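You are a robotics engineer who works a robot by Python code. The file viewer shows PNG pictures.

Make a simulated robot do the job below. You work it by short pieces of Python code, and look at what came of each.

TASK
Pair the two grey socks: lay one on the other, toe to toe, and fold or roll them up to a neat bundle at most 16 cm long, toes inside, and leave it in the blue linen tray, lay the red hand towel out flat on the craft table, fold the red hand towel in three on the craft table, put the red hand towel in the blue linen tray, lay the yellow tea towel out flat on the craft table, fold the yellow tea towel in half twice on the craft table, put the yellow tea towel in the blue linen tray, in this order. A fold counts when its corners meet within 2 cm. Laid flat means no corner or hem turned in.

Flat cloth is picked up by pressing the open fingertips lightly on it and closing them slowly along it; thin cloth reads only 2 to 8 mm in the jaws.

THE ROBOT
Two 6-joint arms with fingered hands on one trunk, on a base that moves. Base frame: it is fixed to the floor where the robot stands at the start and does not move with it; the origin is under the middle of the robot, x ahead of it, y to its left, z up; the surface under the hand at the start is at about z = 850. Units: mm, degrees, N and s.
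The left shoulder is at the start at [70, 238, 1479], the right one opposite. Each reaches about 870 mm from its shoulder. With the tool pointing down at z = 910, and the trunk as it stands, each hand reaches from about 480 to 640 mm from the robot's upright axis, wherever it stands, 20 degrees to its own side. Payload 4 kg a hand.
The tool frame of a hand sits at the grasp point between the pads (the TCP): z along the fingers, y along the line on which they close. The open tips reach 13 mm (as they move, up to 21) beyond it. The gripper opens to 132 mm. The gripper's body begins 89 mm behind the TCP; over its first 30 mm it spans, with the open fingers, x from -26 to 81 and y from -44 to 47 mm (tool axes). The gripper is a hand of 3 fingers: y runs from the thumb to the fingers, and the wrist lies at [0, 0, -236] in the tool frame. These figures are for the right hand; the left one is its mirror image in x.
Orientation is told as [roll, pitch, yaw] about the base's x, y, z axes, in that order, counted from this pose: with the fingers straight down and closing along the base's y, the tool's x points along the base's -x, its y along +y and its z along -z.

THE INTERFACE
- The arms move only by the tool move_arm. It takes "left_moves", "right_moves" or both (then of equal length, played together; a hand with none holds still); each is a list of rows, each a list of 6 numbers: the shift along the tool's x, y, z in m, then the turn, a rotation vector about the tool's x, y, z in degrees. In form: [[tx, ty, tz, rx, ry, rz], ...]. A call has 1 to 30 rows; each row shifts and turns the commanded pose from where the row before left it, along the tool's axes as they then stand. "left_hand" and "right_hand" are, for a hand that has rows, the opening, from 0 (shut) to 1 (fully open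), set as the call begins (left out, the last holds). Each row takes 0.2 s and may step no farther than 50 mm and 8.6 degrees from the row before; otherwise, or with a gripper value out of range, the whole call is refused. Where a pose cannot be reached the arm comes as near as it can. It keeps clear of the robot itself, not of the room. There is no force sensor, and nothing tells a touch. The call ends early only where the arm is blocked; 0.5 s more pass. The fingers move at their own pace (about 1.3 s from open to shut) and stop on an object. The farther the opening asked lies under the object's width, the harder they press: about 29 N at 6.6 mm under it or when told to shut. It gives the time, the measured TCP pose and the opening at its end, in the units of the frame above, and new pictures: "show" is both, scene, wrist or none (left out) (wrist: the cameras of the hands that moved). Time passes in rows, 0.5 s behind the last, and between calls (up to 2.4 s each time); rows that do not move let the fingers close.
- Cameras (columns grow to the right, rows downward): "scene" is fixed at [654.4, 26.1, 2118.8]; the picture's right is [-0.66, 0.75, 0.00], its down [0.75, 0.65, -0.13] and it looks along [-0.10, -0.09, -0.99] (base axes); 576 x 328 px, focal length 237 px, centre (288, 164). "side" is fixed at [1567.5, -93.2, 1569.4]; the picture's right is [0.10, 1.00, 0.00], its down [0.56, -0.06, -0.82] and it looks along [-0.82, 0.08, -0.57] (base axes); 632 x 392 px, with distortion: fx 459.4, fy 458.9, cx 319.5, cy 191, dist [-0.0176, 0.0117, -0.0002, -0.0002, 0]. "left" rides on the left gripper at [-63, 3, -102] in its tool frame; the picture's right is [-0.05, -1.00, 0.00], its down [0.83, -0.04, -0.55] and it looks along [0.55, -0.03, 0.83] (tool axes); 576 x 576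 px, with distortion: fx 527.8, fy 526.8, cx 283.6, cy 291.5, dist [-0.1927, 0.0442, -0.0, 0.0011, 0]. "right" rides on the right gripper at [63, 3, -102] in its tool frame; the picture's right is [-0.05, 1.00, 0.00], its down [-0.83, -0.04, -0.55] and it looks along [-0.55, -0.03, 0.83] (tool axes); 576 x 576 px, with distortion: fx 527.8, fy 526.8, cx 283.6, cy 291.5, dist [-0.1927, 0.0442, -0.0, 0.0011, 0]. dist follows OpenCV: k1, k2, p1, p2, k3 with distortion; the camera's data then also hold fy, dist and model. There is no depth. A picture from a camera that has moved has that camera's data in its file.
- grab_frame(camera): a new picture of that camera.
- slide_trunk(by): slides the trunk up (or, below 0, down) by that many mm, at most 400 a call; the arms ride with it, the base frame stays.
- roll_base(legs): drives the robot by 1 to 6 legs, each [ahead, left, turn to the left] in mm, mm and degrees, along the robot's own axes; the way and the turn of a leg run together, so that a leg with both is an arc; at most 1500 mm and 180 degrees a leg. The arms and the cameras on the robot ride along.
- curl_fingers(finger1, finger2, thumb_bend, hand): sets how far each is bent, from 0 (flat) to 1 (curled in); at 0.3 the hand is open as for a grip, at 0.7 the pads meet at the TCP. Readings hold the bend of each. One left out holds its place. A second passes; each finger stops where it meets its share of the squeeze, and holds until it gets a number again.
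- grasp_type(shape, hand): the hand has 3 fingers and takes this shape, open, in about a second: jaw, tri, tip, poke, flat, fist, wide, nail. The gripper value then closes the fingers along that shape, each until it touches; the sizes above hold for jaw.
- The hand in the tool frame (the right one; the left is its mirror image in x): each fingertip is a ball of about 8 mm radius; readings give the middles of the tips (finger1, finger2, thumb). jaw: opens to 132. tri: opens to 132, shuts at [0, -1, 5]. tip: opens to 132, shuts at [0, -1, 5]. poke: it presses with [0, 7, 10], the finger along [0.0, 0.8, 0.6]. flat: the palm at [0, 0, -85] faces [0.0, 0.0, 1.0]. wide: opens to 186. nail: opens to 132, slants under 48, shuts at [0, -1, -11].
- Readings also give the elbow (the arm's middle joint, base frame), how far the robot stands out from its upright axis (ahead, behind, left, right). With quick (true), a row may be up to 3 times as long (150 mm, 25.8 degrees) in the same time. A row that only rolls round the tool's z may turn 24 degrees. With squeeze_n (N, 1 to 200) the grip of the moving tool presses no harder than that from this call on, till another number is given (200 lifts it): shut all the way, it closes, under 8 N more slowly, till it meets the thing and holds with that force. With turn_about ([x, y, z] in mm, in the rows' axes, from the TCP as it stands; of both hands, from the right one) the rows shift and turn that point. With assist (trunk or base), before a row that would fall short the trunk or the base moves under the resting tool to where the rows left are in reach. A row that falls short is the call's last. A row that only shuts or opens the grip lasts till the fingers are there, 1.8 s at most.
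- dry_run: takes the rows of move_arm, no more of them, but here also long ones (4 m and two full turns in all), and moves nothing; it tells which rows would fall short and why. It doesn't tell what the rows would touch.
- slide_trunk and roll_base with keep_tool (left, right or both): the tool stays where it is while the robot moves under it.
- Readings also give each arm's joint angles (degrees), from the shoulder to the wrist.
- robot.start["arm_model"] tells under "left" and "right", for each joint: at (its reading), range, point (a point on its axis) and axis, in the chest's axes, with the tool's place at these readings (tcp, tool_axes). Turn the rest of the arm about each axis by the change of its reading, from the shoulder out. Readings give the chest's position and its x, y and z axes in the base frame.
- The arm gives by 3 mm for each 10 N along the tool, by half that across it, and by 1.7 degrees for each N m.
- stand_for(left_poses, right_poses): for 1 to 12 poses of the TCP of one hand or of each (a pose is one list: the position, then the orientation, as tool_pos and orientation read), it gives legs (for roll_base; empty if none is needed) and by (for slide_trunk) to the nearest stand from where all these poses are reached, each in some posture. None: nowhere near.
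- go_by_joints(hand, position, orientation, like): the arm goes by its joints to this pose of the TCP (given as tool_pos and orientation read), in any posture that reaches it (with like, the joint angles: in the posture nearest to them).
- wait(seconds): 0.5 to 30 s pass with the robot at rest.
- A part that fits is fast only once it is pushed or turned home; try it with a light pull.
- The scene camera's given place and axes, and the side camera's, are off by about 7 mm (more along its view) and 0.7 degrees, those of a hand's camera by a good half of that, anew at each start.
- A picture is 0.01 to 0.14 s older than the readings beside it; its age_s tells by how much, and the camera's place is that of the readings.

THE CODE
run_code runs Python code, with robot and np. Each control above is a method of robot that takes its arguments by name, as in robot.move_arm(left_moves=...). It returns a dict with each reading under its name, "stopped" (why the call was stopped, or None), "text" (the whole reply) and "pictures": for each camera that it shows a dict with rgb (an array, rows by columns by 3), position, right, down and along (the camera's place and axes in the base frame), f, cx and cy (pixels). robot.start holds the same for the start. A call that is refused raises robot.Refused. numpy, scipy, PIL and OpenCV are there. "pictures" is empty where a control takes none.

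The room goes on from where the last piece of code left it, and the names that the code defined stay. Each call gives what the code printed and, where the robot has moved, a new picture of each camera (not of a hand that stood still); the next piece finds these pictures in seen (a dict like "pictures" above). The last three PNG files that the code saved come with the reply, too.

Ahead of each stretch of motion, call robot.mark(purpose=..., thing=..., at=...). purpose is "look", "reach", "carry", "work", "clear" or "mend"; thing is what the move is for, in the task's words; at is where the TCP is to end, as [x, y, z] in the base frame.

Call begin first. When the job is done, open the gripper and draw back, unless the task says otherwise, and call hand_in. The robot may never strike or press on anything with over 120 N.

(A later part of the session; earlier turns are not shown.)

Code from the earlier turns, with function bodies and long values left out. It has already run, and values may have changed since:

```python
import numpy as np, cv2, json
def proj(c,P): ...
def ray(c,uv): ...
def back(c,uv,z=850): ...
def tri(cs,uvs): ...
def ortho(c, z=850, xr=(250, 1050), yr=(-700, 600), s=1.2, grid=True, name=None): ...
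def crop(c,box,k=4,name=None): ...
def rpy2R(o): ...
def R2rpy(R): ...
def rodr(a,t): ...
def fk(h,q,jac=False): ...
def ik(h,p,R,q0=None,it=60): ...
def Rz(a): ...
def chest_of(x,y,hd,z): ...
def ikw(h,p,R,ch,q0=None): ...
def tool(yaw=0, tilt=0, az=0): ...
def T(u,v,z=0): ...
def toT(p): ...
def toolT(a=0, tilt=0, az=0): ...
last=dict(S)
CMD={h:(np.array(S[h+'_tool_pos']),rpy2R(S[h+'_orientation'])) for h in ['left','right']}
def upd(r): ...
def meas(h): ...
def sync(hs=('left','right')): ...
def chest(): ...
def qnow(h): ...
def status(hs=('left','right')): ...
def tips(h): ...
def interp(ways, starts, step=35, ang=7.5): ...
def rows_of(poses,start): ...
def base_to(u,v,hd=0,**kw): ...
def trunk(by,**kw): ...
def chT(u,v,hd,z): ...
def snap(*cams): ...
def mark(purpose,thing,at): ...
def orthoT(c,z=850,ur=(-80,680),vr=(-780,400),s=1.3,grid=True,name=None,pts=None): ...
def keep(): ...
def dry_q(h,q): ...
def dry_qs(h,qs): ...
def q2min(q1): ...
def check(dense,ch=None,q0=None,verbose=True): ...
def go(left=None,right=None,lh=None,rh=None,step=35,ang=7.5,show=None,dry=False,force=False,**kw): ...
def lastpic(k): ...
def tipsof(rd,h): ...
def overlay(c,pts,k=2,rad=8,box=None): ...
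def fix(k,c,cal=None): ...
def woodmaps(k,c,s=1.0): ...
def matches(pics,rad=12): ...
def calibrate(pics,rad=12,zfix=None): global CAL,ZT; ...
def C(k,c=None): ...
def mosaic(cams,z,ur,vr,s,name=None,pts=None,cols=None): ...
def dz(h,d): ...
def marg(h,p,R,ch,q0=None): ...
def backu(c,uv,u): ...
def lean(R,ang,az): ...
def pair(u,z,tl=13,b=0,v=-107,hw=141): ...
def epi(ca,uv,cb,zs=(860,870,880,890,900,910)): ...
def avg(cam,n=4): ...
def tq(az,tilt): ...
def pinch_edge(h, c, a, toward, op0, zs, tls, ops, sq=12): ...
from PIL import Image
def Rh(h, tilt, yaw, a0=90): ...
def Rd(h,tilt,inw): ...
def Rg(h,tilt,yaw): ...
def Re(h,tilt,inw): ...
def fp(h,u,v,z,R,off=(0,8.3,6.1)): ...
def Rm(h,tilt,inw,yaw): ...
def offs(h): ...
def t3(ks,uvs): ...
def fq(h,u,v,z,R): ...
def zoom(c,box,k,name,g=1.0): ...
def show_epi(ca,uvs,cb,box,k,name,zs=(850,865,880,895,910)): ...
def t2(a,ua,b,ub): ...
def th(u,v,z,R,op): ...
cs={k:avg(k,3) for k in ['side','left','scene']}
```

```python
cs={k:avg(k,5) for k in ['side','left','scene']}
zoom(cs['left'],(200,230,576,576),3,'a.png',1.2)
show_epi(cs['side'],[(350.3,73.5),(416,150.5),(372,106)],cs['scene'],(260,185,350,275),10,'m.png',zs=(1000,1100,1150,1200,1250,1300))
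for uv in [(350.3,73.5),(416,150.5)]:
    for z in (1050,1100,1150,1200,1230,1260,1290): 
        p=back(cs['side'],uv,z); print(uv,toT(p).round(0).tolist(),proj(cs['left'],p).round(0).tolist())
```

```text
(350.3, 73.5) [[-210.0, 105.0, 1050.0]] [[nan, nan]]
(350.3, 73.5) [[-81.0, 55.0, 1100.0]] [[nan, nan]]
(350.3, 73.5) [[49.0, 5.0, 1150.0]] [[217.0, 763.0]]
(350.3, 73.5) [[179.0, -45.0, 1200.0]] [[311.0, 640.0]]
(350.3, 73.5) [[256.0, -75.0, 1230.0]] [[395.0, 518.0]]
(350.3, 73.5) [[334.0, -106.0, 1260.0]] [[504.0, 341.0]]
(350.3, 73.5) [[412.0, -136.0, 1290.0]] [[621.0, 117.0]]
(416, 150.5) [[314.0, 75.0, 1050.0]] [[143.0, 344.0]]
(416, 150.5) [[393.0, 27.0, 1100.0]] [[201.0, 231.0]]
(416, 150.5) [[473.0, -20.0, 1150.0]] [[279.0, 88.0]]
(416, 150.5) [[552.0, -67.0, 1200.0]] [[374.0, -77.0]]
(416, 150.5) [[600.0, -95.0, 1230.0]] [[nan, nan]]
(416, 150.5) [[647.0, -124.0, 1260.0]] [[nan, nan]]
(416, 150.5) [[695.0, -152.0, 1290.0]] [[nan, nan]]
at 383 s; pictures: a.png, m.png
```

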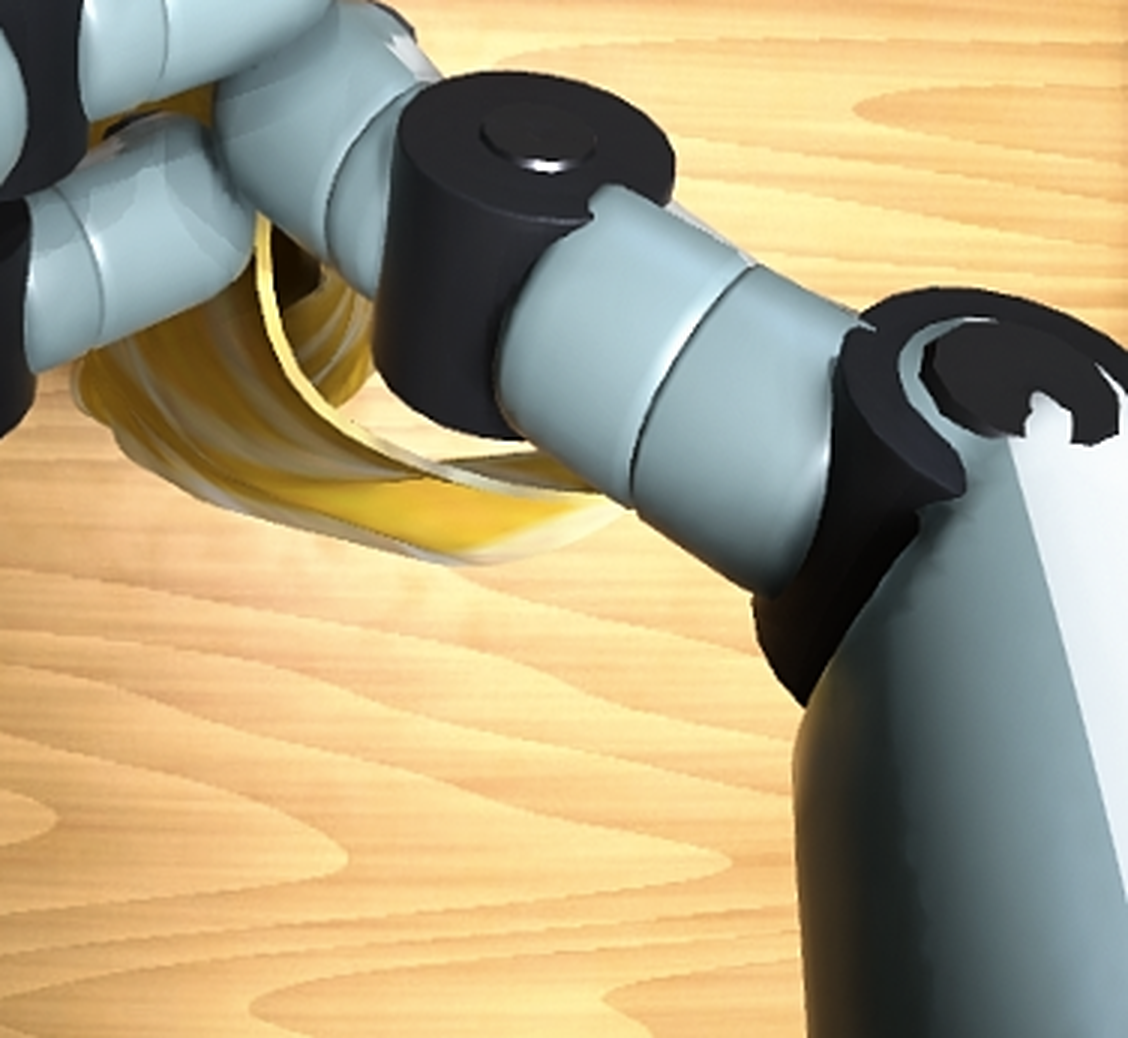

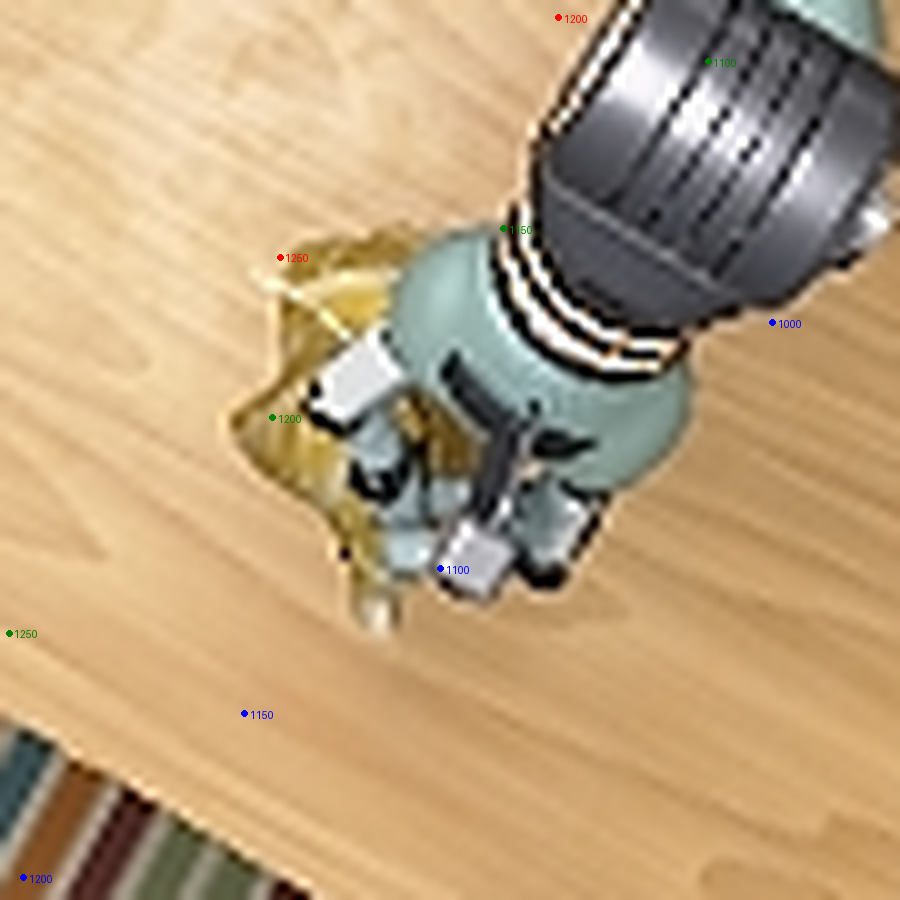

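```python
ch=chest()
for (u,v,z,yaw,tl) in [(410,-250,1290,-35,45),(420,-255,1290,-40,45),(420,-255,1290,-40,40),(430,-265,1290,-40,50)]:
    print('L',marg('left',T(u,v,z),toolT(90+yaw,tl,yaw),ch))
for (u,v,z,az,tl) in [(355,-280,1222,50,80),(355,-280,1222,55,70),(355,-280,1222,60,85),(290,-365,1235,55,80)]:
    print('R',marg('right',T(u,v,z),toolT(az-90,tl,az),ch))
```

```text
L {'e': 0.1, 'body': -1.0, 'q': [40.0, -18.0, 95.0, 6.0, -96.0, 64.0]}
L {'e': 0.0, 'body': 2.2, 'q': [43.0, -15.0, 90.0, 12.0, -95.0, 62.0]}
L {'e': 0.0, 'body': 2.3, 'q': [47.0, -16.0, 87.0, 9.0, -99.0, 62.0]}
L {'e': 0.0, 'body': 1.6, 'q': [41.0, -15.0, 90.0, 14.0, -89.0, 61.0]}
R {'e': 0.0, 'body': -5.6, 'q': [12.0, -15.0, 101.0, 49.0, -61.0, 32.0]}
R {'e': 0.1, 'body': -4.6, 'q': [18.0, -14.0, 100.0, 41.0, -73.0, 38.0]}
R {'e': 0.0, 'body': 1.0, 'q': [17.0, -8.0, 92.0, 67.0, -63.0, 23.0]}
R {'e': 0.0, 'body': 15.0, 'q': [5.0, 6.0, 114.0, 68.0, -63.0, 38.0]}
at 383 s; pictures: none, as the robot has not moved
```

```python
mark('reach','yellow tea towel',T(295,-410,1232))
RR=toolT(-30,85,60)
go(left=[(T(400,-150,1305),toolT(70,39,-20)),(T(435,-272,1285),toolT(48,42,-42))],
   right=[(T(310,-460,1228),toolT(-60,55,30)),(T(292,-415,1228),RR)],step=16,ang=7,rh=0.42)
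upd(robot.wait(seconds=1.5))
status()
cs={k:avg(k,3) for k in ['side','left','right','scene']}
crop(cs['side'],(170,20,370,270),4,'s.png')
```

```text
left T [ 434.1 -274.3 1285.1] meas-cmd [-0.4 -2.4  0.1] rot err 0.1 open 0.3 q [ 48. -15.  80.  12. -93.  61.]
right T [ 289.7 -416.9 1227.6] meas-cmd [-1.9 -2.4 -0.4] rot err 0.3 open 55.3 q [  7.  17. 103.  90. -60.  26.]
base T [-274. -301.] hd -0.2 chest z 1473.9 t 389.2
at 390 s; pictures: scene, right, left, side, s.png
```

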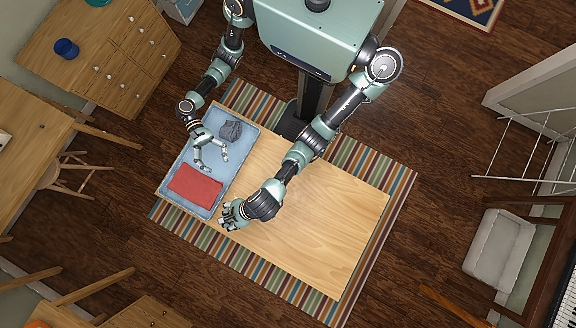

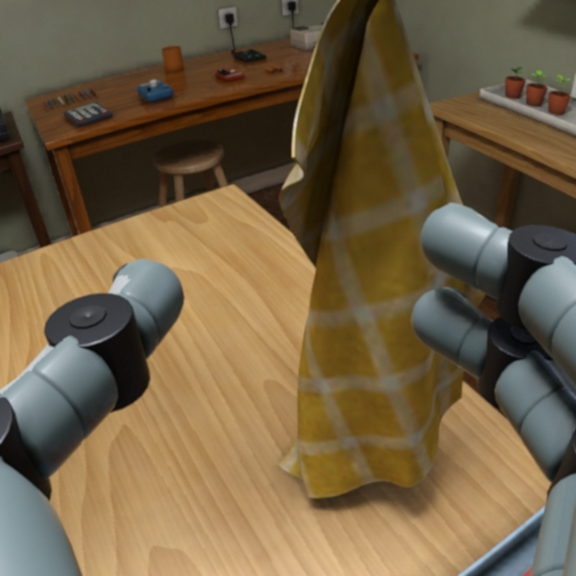

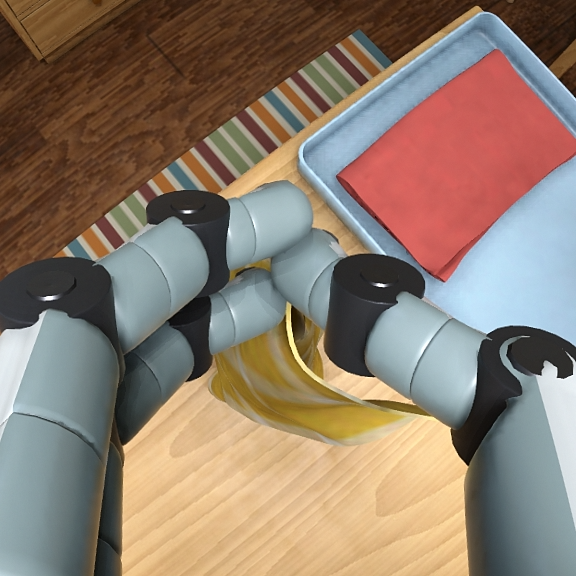

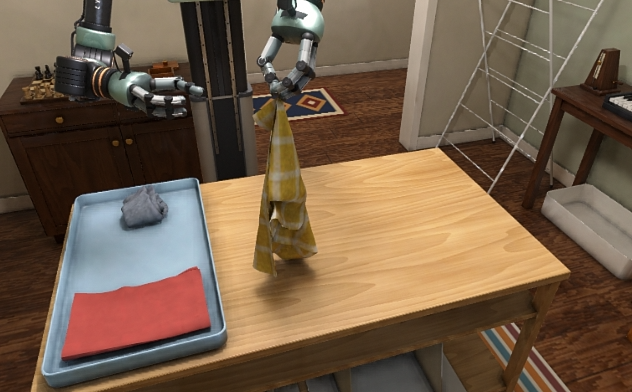

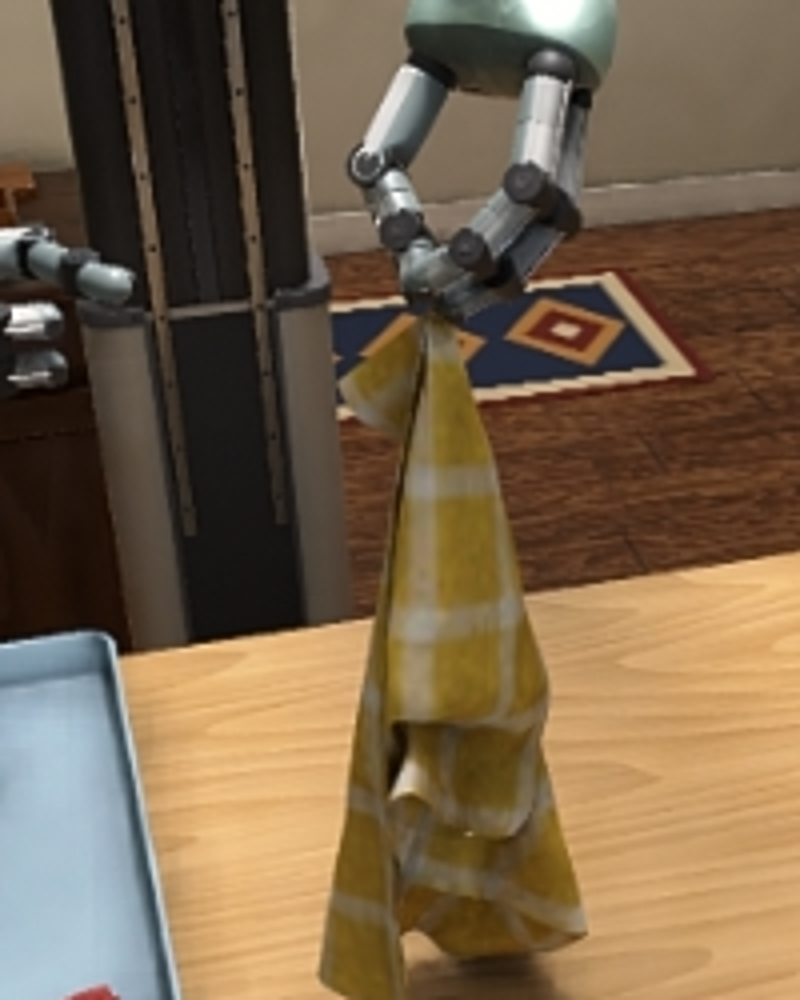

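```python
cs={k:avg(k,3) for k in ['side','left','right']}
zoom(cs['right'],(230,0,430,300),3,'a.png',0.8)
show_epi(cs['right'],[(296,163),(281,197),(315,260),(305,80)],cs['side'],(235,85,305,155),12,'s.png',zs=(1150,1175,1200,1225,1250))
print(t3(['side','right'],[(255,116.3),(296,163)]))
p=tri([cs['side'],cs['right']],[(255,116.3),(296,163)])[0]; print(proj(cs['left'],p))
zoom(cs['left'],(200,280,500,480),3,'b.png',1.2)
```

```text
(array([ 355.9, -301.8, 1202.3]), [2.6, 2.6])
[[460.63037003 414.91217092]]
at 392 s; pictures: a.png, s.png, b.png
```

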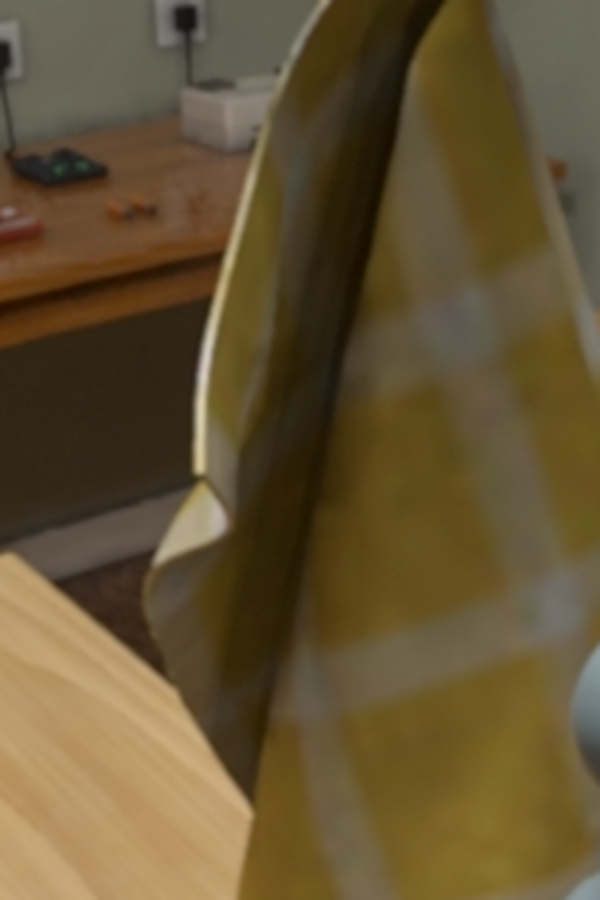

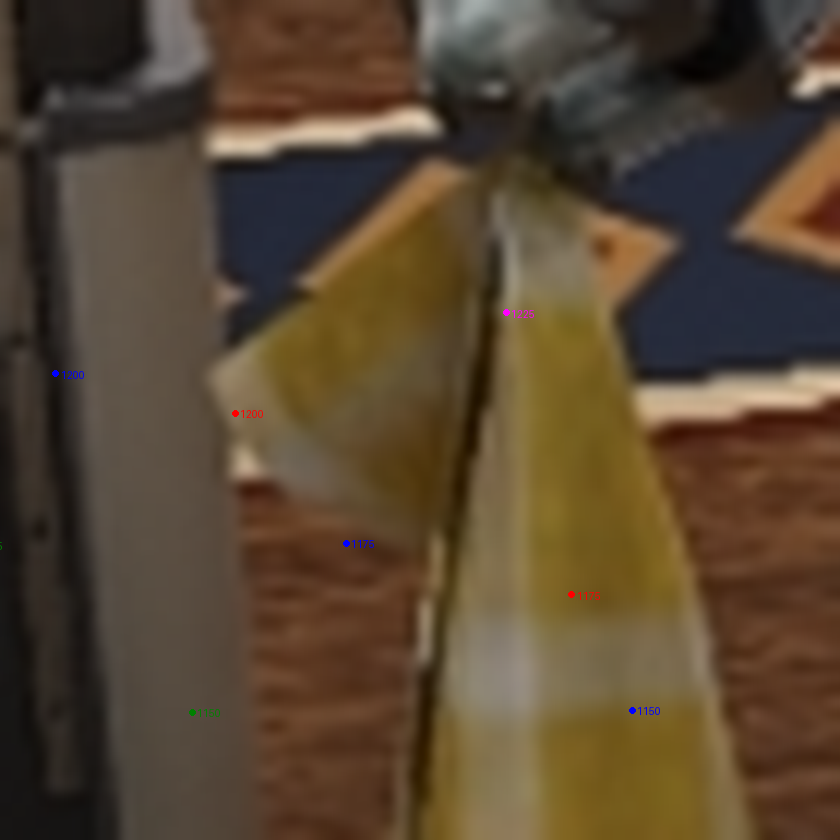

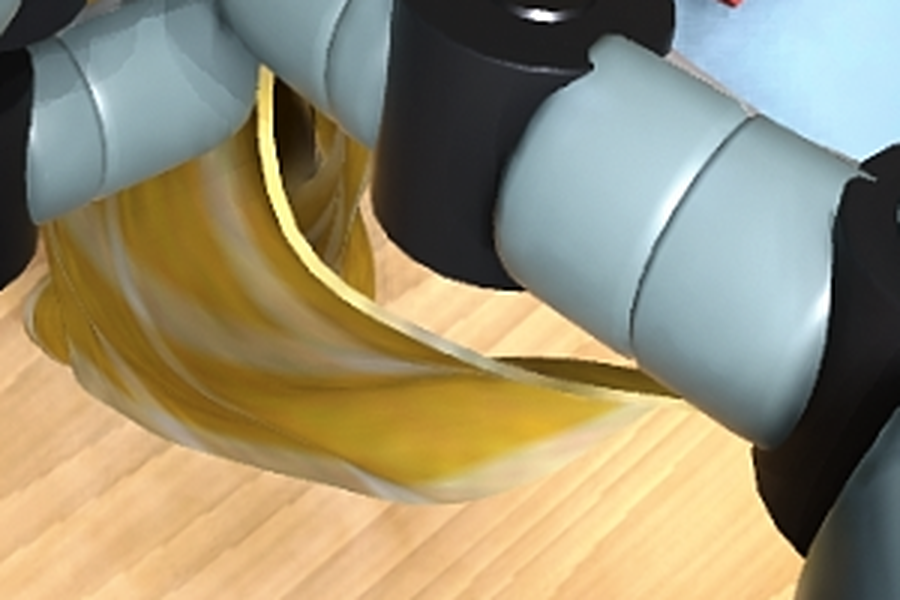

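```python
C3,_=t3(['side','right'],[(252.3,116),(296.5,159)]); print(C3,_)
RR=toolT(-32,86,58); oR=offs('right'); d=np.array([np.cos(np.radians(58)),np.sin(np.radians(58)),0])
P=C3+d*22-oR
mark('reach','yellow tea towel',T(*P))
go(right=[(T(*(P-d*60+[0,0,4])),RR),(T(*P),RR)],step=14)
status(['right'])
cs={k:avg(k,3) for k in ['side','left','right']}
crop(cs['side'],(200,60,320,180),8,'s.png')
```

```text
[ 354.9 -305.7 1204.6] [0.9, 0.9]
right T [ 366.4 -285.8 1205.4] meas-cmd [-2.3 -1.2  0.4] rot err 0.3 open 55.3 q [ 18.  -8.  85.  70. -60.  17.]
base T [-274. -301.] hd -0.2 chest z 1473.1 t 395.5
at 396 s; pictures: scene, right, side, s.png
```

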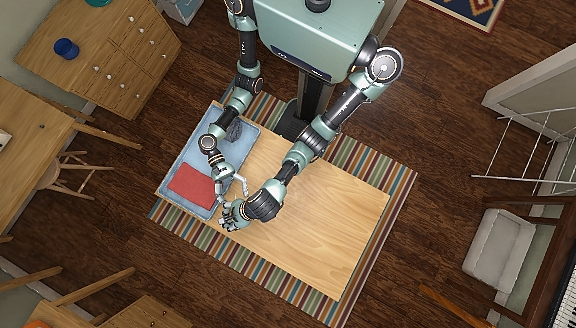

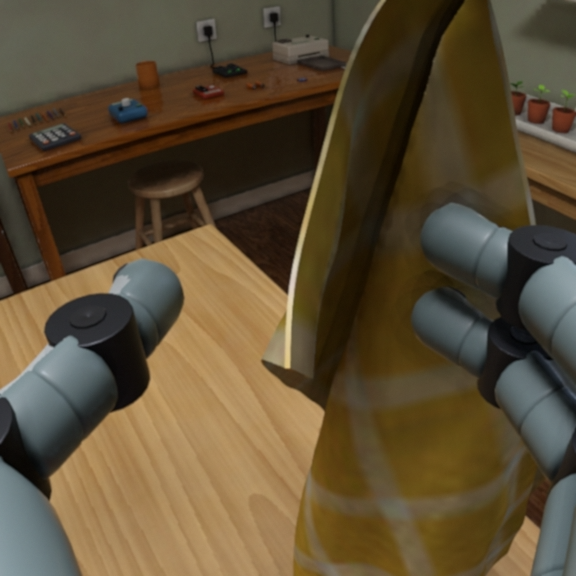

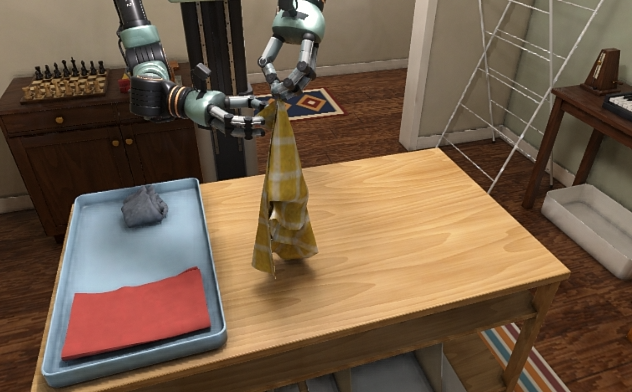

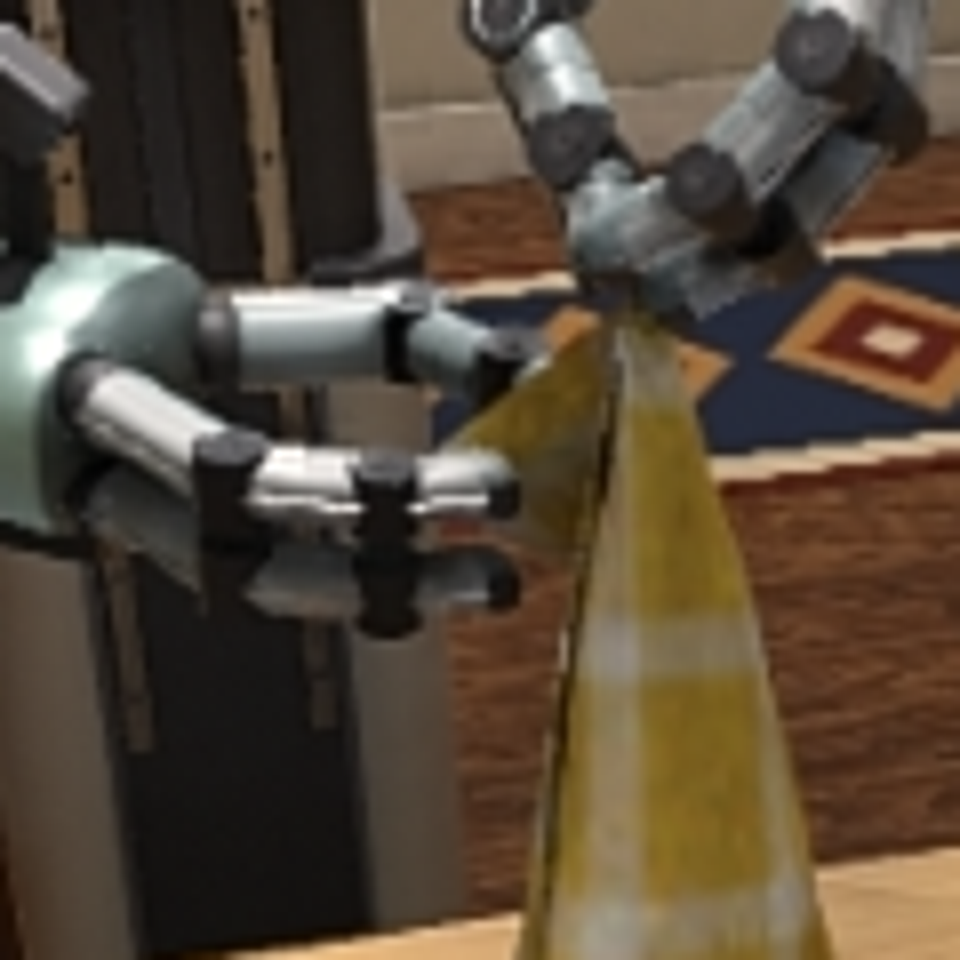

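```python
go(right=[CMD['right']],rh=0,squeeze_n=16)
status(); print(last['right_fingertips'])
```

```text
left T [ 434.1 -271.7 1284.7] meas-cmd [-0.9  0.1 -0.3] rot err 0.2 open 0.3 q [ 48. -15.  80.  12. -93.  61.]
right T [ 366.3 -285.9 1205.6] meas-cmd [-2.4 -1.3  0.6] rot err 0.4 open 0.0 q [ 18.  -8.  85.  70. -60.  17.]
base T [-274. -301.] hd -0.2 chest z 1473.1 t 398.0
[[12.4, 5.4, 5.7], [-11.9, 4.7, 6.8], [-0.3, -7.6, 6.3]]
at 398 s; pictures: scene, right, side
```

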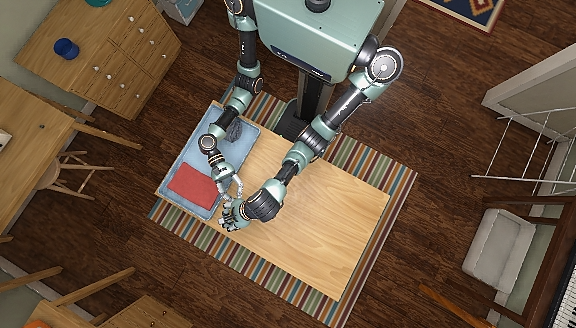

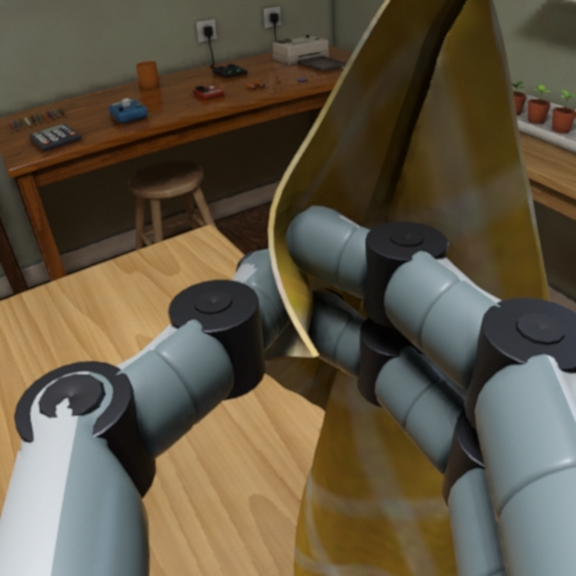

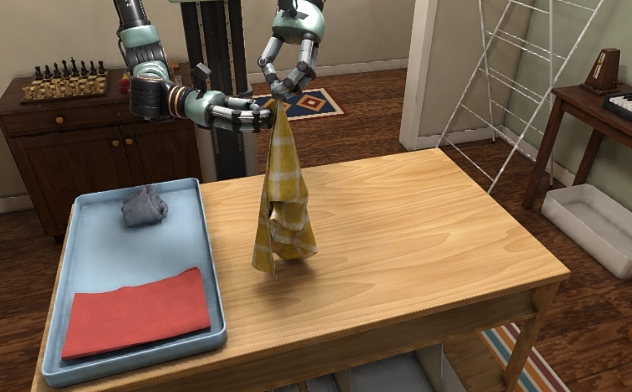

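```python
mark('work','yellow tea towel',T(385,-300,1430))
RL=toolT(40,85,-50)
Lw=[(T(432,-255,1300),toolT(48,42,-42)),(T(410,-170,1300),toolT(46,50,-44)),(T(350,-110,1230),toolT(43,70,-47)),(T(285,-130,1150),RL)]
Rw=[(T(368,-286,1215),RR),(T(372,-290,1290),toolT(-55,80,56)),(T(380,-296,1380),toolT(-100,72,53)),(T(385,-300,1430),toolT(-130,68,50))]
d=go(left=Lw,right=Rw,step=18,ang=7,dry=True)
```

```text
left 20 rows; bad [] qmin [ -4. -15.  83.  12. -97.  12.] qmax [ 49.  25. 106. 100. -47.  61.]
right 20 rows; bad [] qmin [ 17. -13.  88.  32. -92.  20.] qmax [ 45.  -7. 104.  69. -60. 154.]
every row is in reach
left fingertips at the last pose, as now bent (base frame): [[680.0, 11.0, 1162.0], [681.0, 15.0, 1138.0], [673.0, 6.0, 1151.0]]
right fingertips at the last pose, as now bent (base frame): [[819.0, -138.0, 1424.0], [798.0, -126.0, 1423.0], [810.0, -128.0, 1436.0]]
at 398 s; pictures: scene, side
```

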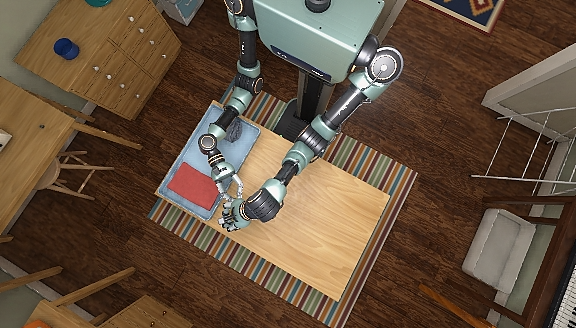

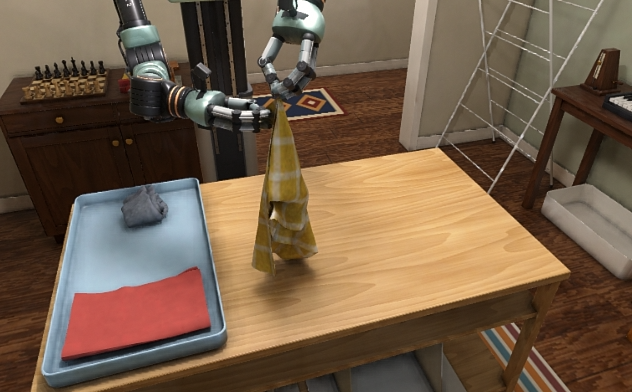

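```python
go(left=[CMD['left']],lh=0.42)
go(left=Lw,right=Rw,step=18,ang=7)
upd(robot.wait(seconds=1.5))
status()
cs={k:avg(k,3) for k in ['side','left','right','scene']}
crop(cs['side'],(170,0,400,300),4,'s.png')
```

```text
left T [ 283.5 -131.3 1151. ] meas-cmd [-1.2 -1.6  1. ] rot err 0.3 open 54.1 q [ -3.  21.  98. 100. -48.  11.]
right T [ 382.  -301.2 1429.8] meas-cmd [-2.7 -1.8 -0.2] rot err 0.2 open 0.0 q [ 45. -14. 101.  32. -91. 153.]
base T [-274. -301.] hd -0.2 chest z 1473.1 t 408.9
at 409 s; pictures: scene, right, left, side, s.png
```

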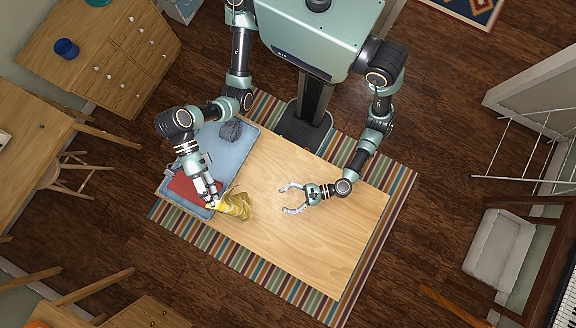

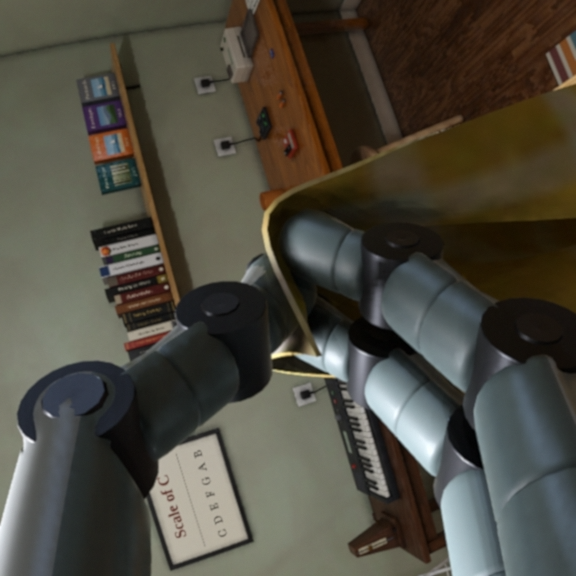

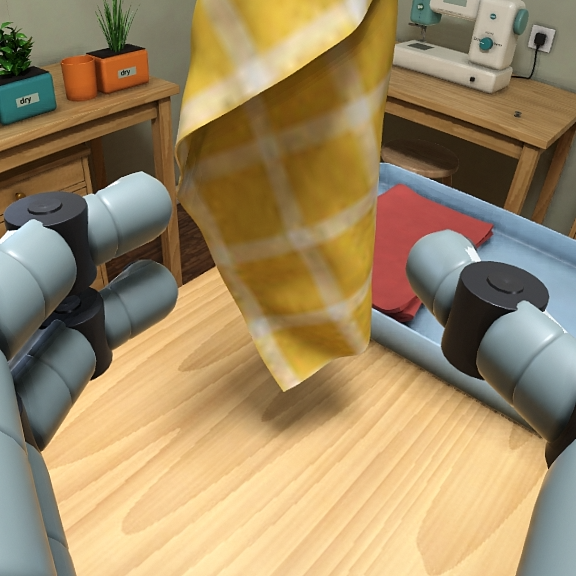

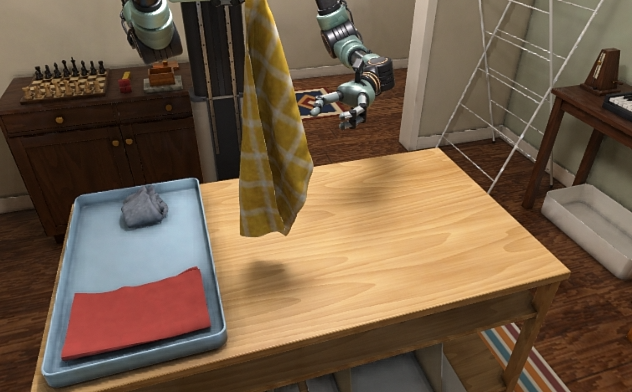

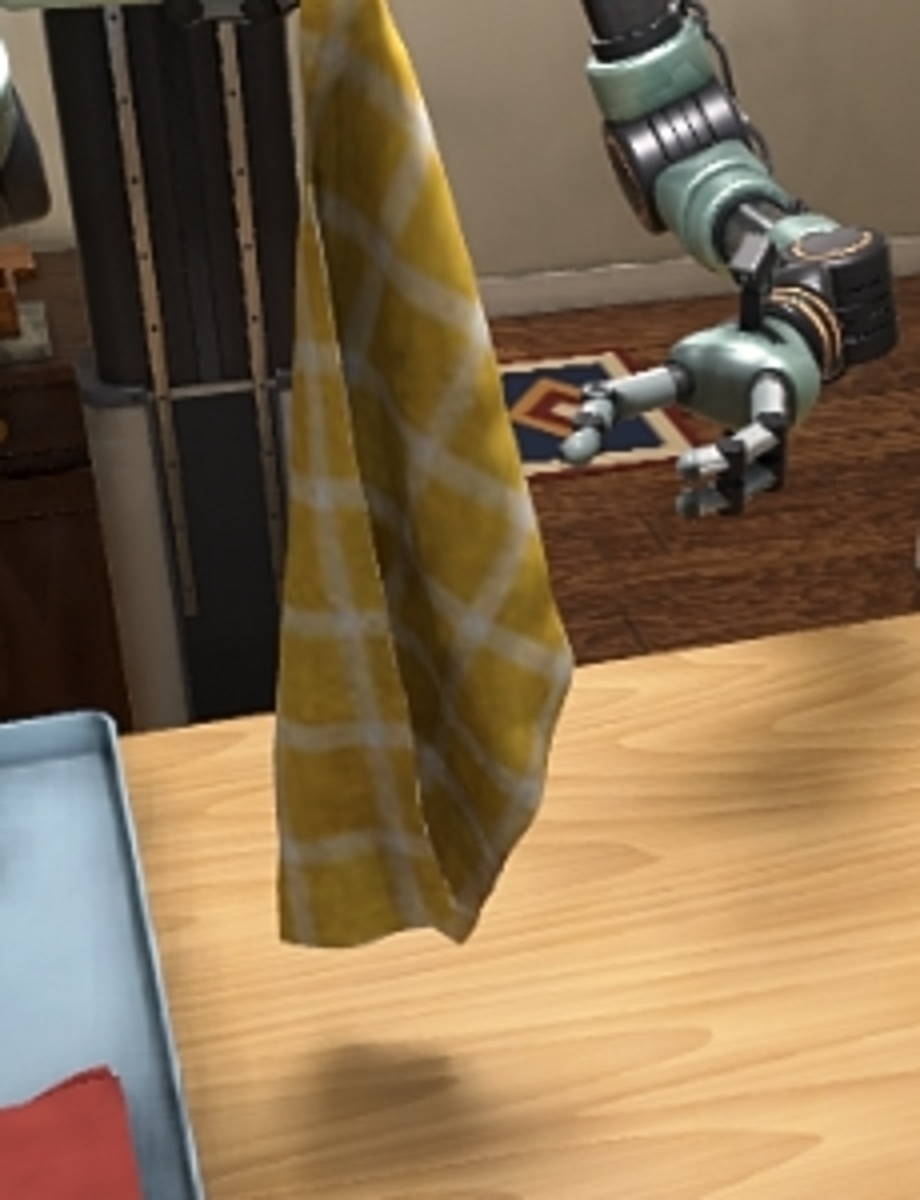

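```python
cs={k:avg(k,6) for k in ['side','left','right','scene']}
crop(cs['scene'],(195,170,275,240),12,'m.png')
print('bottom',t3(['side','left'],[(285.5,235.5),(283,391)]),'fold',t3(['side','left'],[(313,166),(177,150)]))
for uv in [(372,0),(300,70),(397,0)]:
    print(uv,[toT(back(cs['left'],uv,z)).round(0).tolist()[0] for z in (1190,1170,1150,1130,1100)])
print(last["right joints allow a turn about the tool's z of"])
```

```text
bottom (array([ 376.1, -257.3,  922.2]), [0.2, 0.2]) fold (array([ 414.9, -205.8, 1114.5]), [0.7, 0.7])
(372, 0) [[348.0, -259.0, 1190.0], [423.0, -385.0, 1170.0], [499.0, -510.0, 1150.0], [575.0, -636.0, 1130.0], [688.0, -824.0, 1100.0]]
(300, 70) [[297.0, -148.0, 1190.0], [341.0, -205.0, 1170.0], [386.0, -263.0, 1150.0], [430.0, -320.0, 1130.0], [497.0, -407.0, 1100.0]]
(397, 0) [[343.0, -273.0, 1190.0], [416.0, -407.0, 1170.0], [489.0, -540.0, 1150.0], [562.0, -674.0, 1130.0], [672.0, -874.0, 1100.0]]
[20.0, -320.0]
at 410 s; pictures: m.png
```

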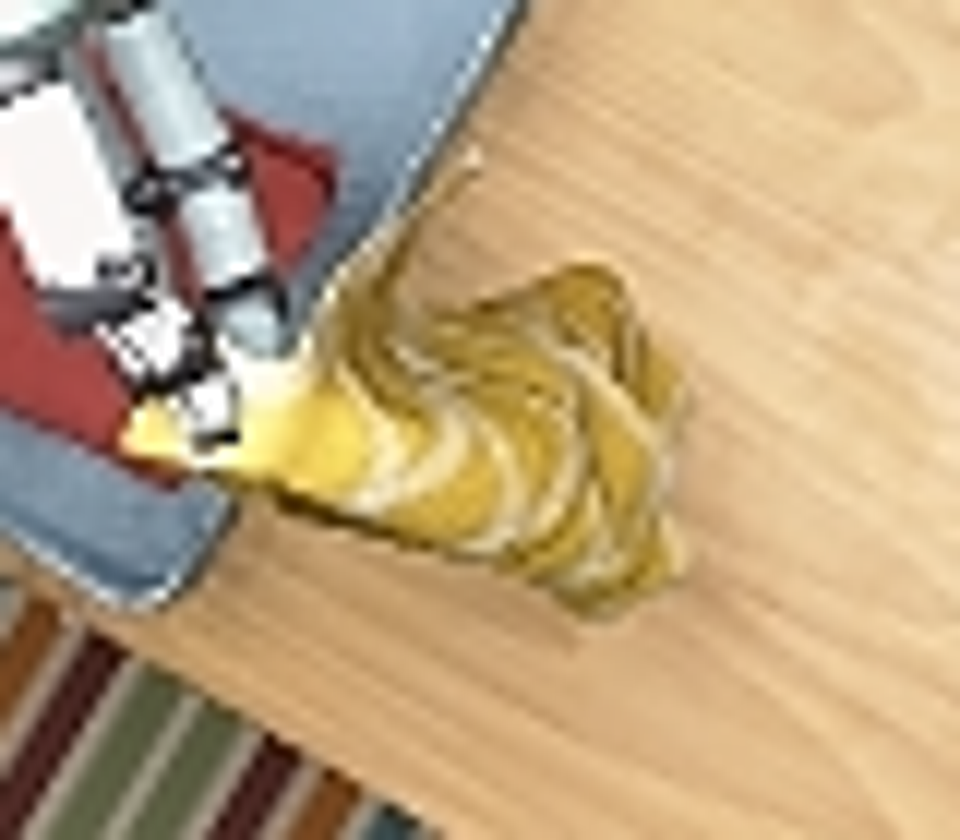

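```python
for z in (1170,1200,1230): print(z,toT(back(cs['scene'],(233.8,182.6),z)).round(0),toT(back(cs['scene'],(227.5,193),z+10)).round(0))
ch=chest()
for (u,v,z,az,tl) in [(310,-280,1205,-45,85),(310,-280,1205,-50,85),(310,-280,1205,-55,85),(330,-265,1205,-45,85),(330,-265,1205,-50,85),(240,-215,1205,-48,85)]:
    print('L',u,v,az,marg('left',T(u,v,z),toolT(az+90,tl,az),ch))
for (u,v,z,a,tl,az) in [(385,-300,1430,-148,68,50),(420,-290,1430,-148,68,48),(440,-290,1430,-150,68,45),(440,-300,1430,-155,68,40)]:
    print('R',u,v,az,marg('right',T(u,v,z),toolT(a,tl,az),ch,q0=qnow('right')))
```

```text
1170 [[ 323. -335. 1170.]] [[ 369. -333. 1180.]]
1200 [[ 321. -328. 1200.]] [[ 366. -326. 1210.]]
1230 [[ 319. -321. 1230.]] [[ 363. -319. 1240.]]
L 310 -280 -45 {'e': 0.0, 'body': -4.0, 'q': [-0.0, -13.0, 109.0, 56.0, -54.0, 26.0]}
L 310 -280 -50 {'e': 0.1, 'body': -0.2, 'q': [3.0, -9.0, 107.0, 61.0, -57.0, 26.0]}
L 310 -280 -55 {'e': 0.1, 'body': 3.0, 'q': [5.0, -6.0, 104.0, 66.0, -61.0, 24.0]}
L 330 -265 -45 {'e': 0.1, 'body': 0.3, 'q': [3.0, -9.0, 106.0, 59.0, -52.0, 28.0]}
L 330 -265 -50 {'e': 0.1, 'body': 3.6, 'q': [6.0, -6.0, 103.0, 64.0, -56.0, 26.0]}
L 240 -215 -48 {'e': 0.0, 'body': 14.5, 'q': [-11.0, 6.0, 121.0, 72.0, -51.0, 30.0]}
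R 385 -300 50 {'e': 0.0, 'body': 4.5, 'q': [45.0, -13.0, 103.0, 32.0, -92.0, 172.0]}
R 420 -290 48 {'e': 0.0, 'body': 4.4, 'q': [48.0, -14.0, 95.0, 30.0, -86.0, 169.0]}
R 440 -290 45 {'e': 0.0, 'body': 4.3, 'q': [50.0, -15.0, 92.0, 27.0, -83.0, 168.0]}
R 440 -300 40 {'e': 0.1, 'body': 2.2, 'q': [48.0, -16.0, 95.0, 21.0, -83.0, 171.0]}
at 410 s; pictures: none, as the robot has not moved
```

```python
mark('reach','yellow tea towel',T(290,-205,1200))
RL=toolT(42,86,-48)
go(left=[(T(285,-200,1200),RL)],right=[(T(435,-283,1425),toolT(-152,68,45))],step=9,ang=3,lh=0.38)
upd(robot.wait(seconds=1.5))
status()
cs={k:avg(k,4) for k in ['side','left','right','scene']}
crop(cs['scene'],(195,170,275,240),12,'m.png')
```

```text
left T [ 284.4 -199.8 1200.1] meas-cmd [-0.7  0.   0.1] rot err 0.4 open 49.9 q [ -2.   9. 109.  78. -49.  27.]
right T [ 430.8 -283.6 1425.9] meas-cmd [-4.  -1.5  0.9] rot err 0.3 open 0.0 q [ 49. -16.  91.  25. -82. 169.]
base T [-274. -301.] hd -0.2 chest z 1473.1 t 414.0
at 414 s; pictures: scene, right, left, side, m.png
```

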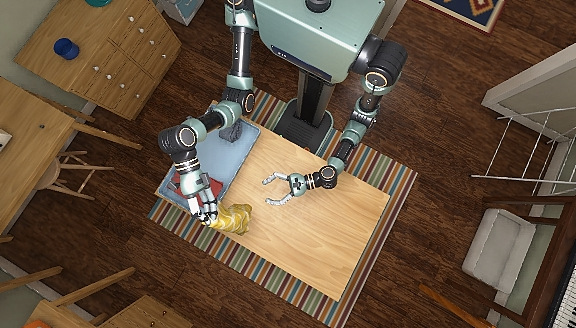

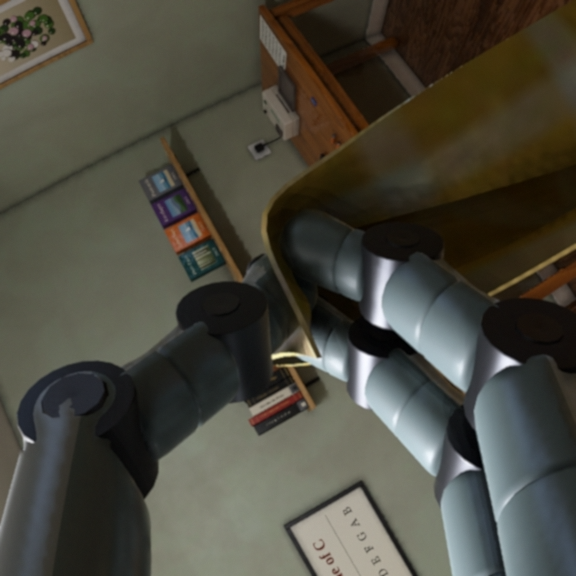

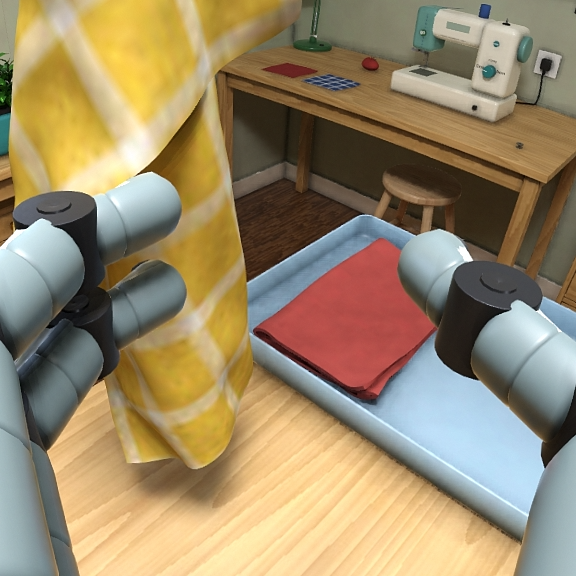

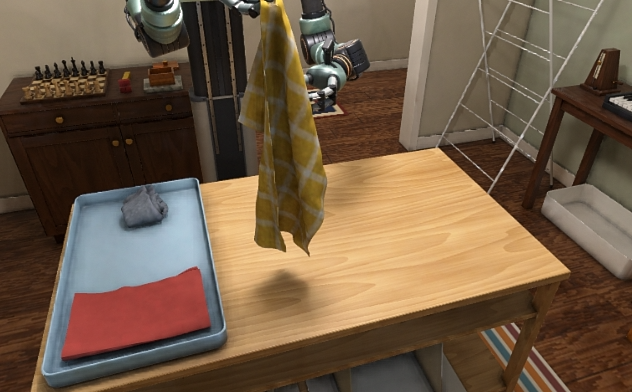

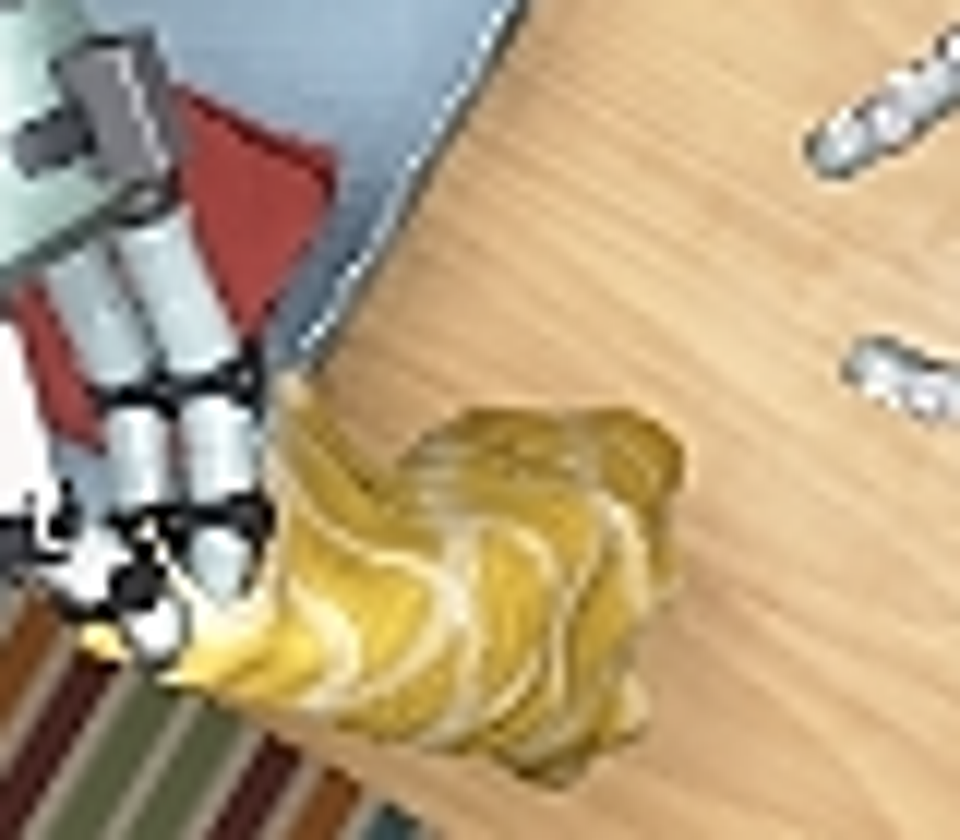

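```python
print('C1',t3(['side','left'],[(238,120),(298,22)]))
mark('work','yellow tea towel',T(435,-283,1420))
go(right=[(T(435,-283,1420),toolT(-108,68,47))],step=9,ang=5)
upd(robot.wait(seconds=1.5))
status()
cs={k:avg(k,4) for k in ['side','left','right','scene']}
crop(cs['scene'],(195,170,275,240),12,'m.png')
Image.fromarray(cs['left']['rgb'].astype(np.uint8)).save('l.png')
```

```text
C1 (array([ 401.1, -337.5, 1222.9]), [0.2, 0.2])
left T [ 284.3 -199.9 1200.1] meas-cmd [-0.7 -0.1  0.1] rot err 0.3 open 49.9 q [ -2.   9. 109.  78. -49.  27.]
right T [ 431.7 -286.  1421.8] meas-cmd [-2.6 -3.7  1.8] rot err 0.3 open 0.0 q [ 49. -15.  90.  29. -82. 126.]
base T [-274. -301.] hd -0.2 chest z 1473.1 t 418.1
at 419 s; pictures: scene, right, side, m.png, l.png
```

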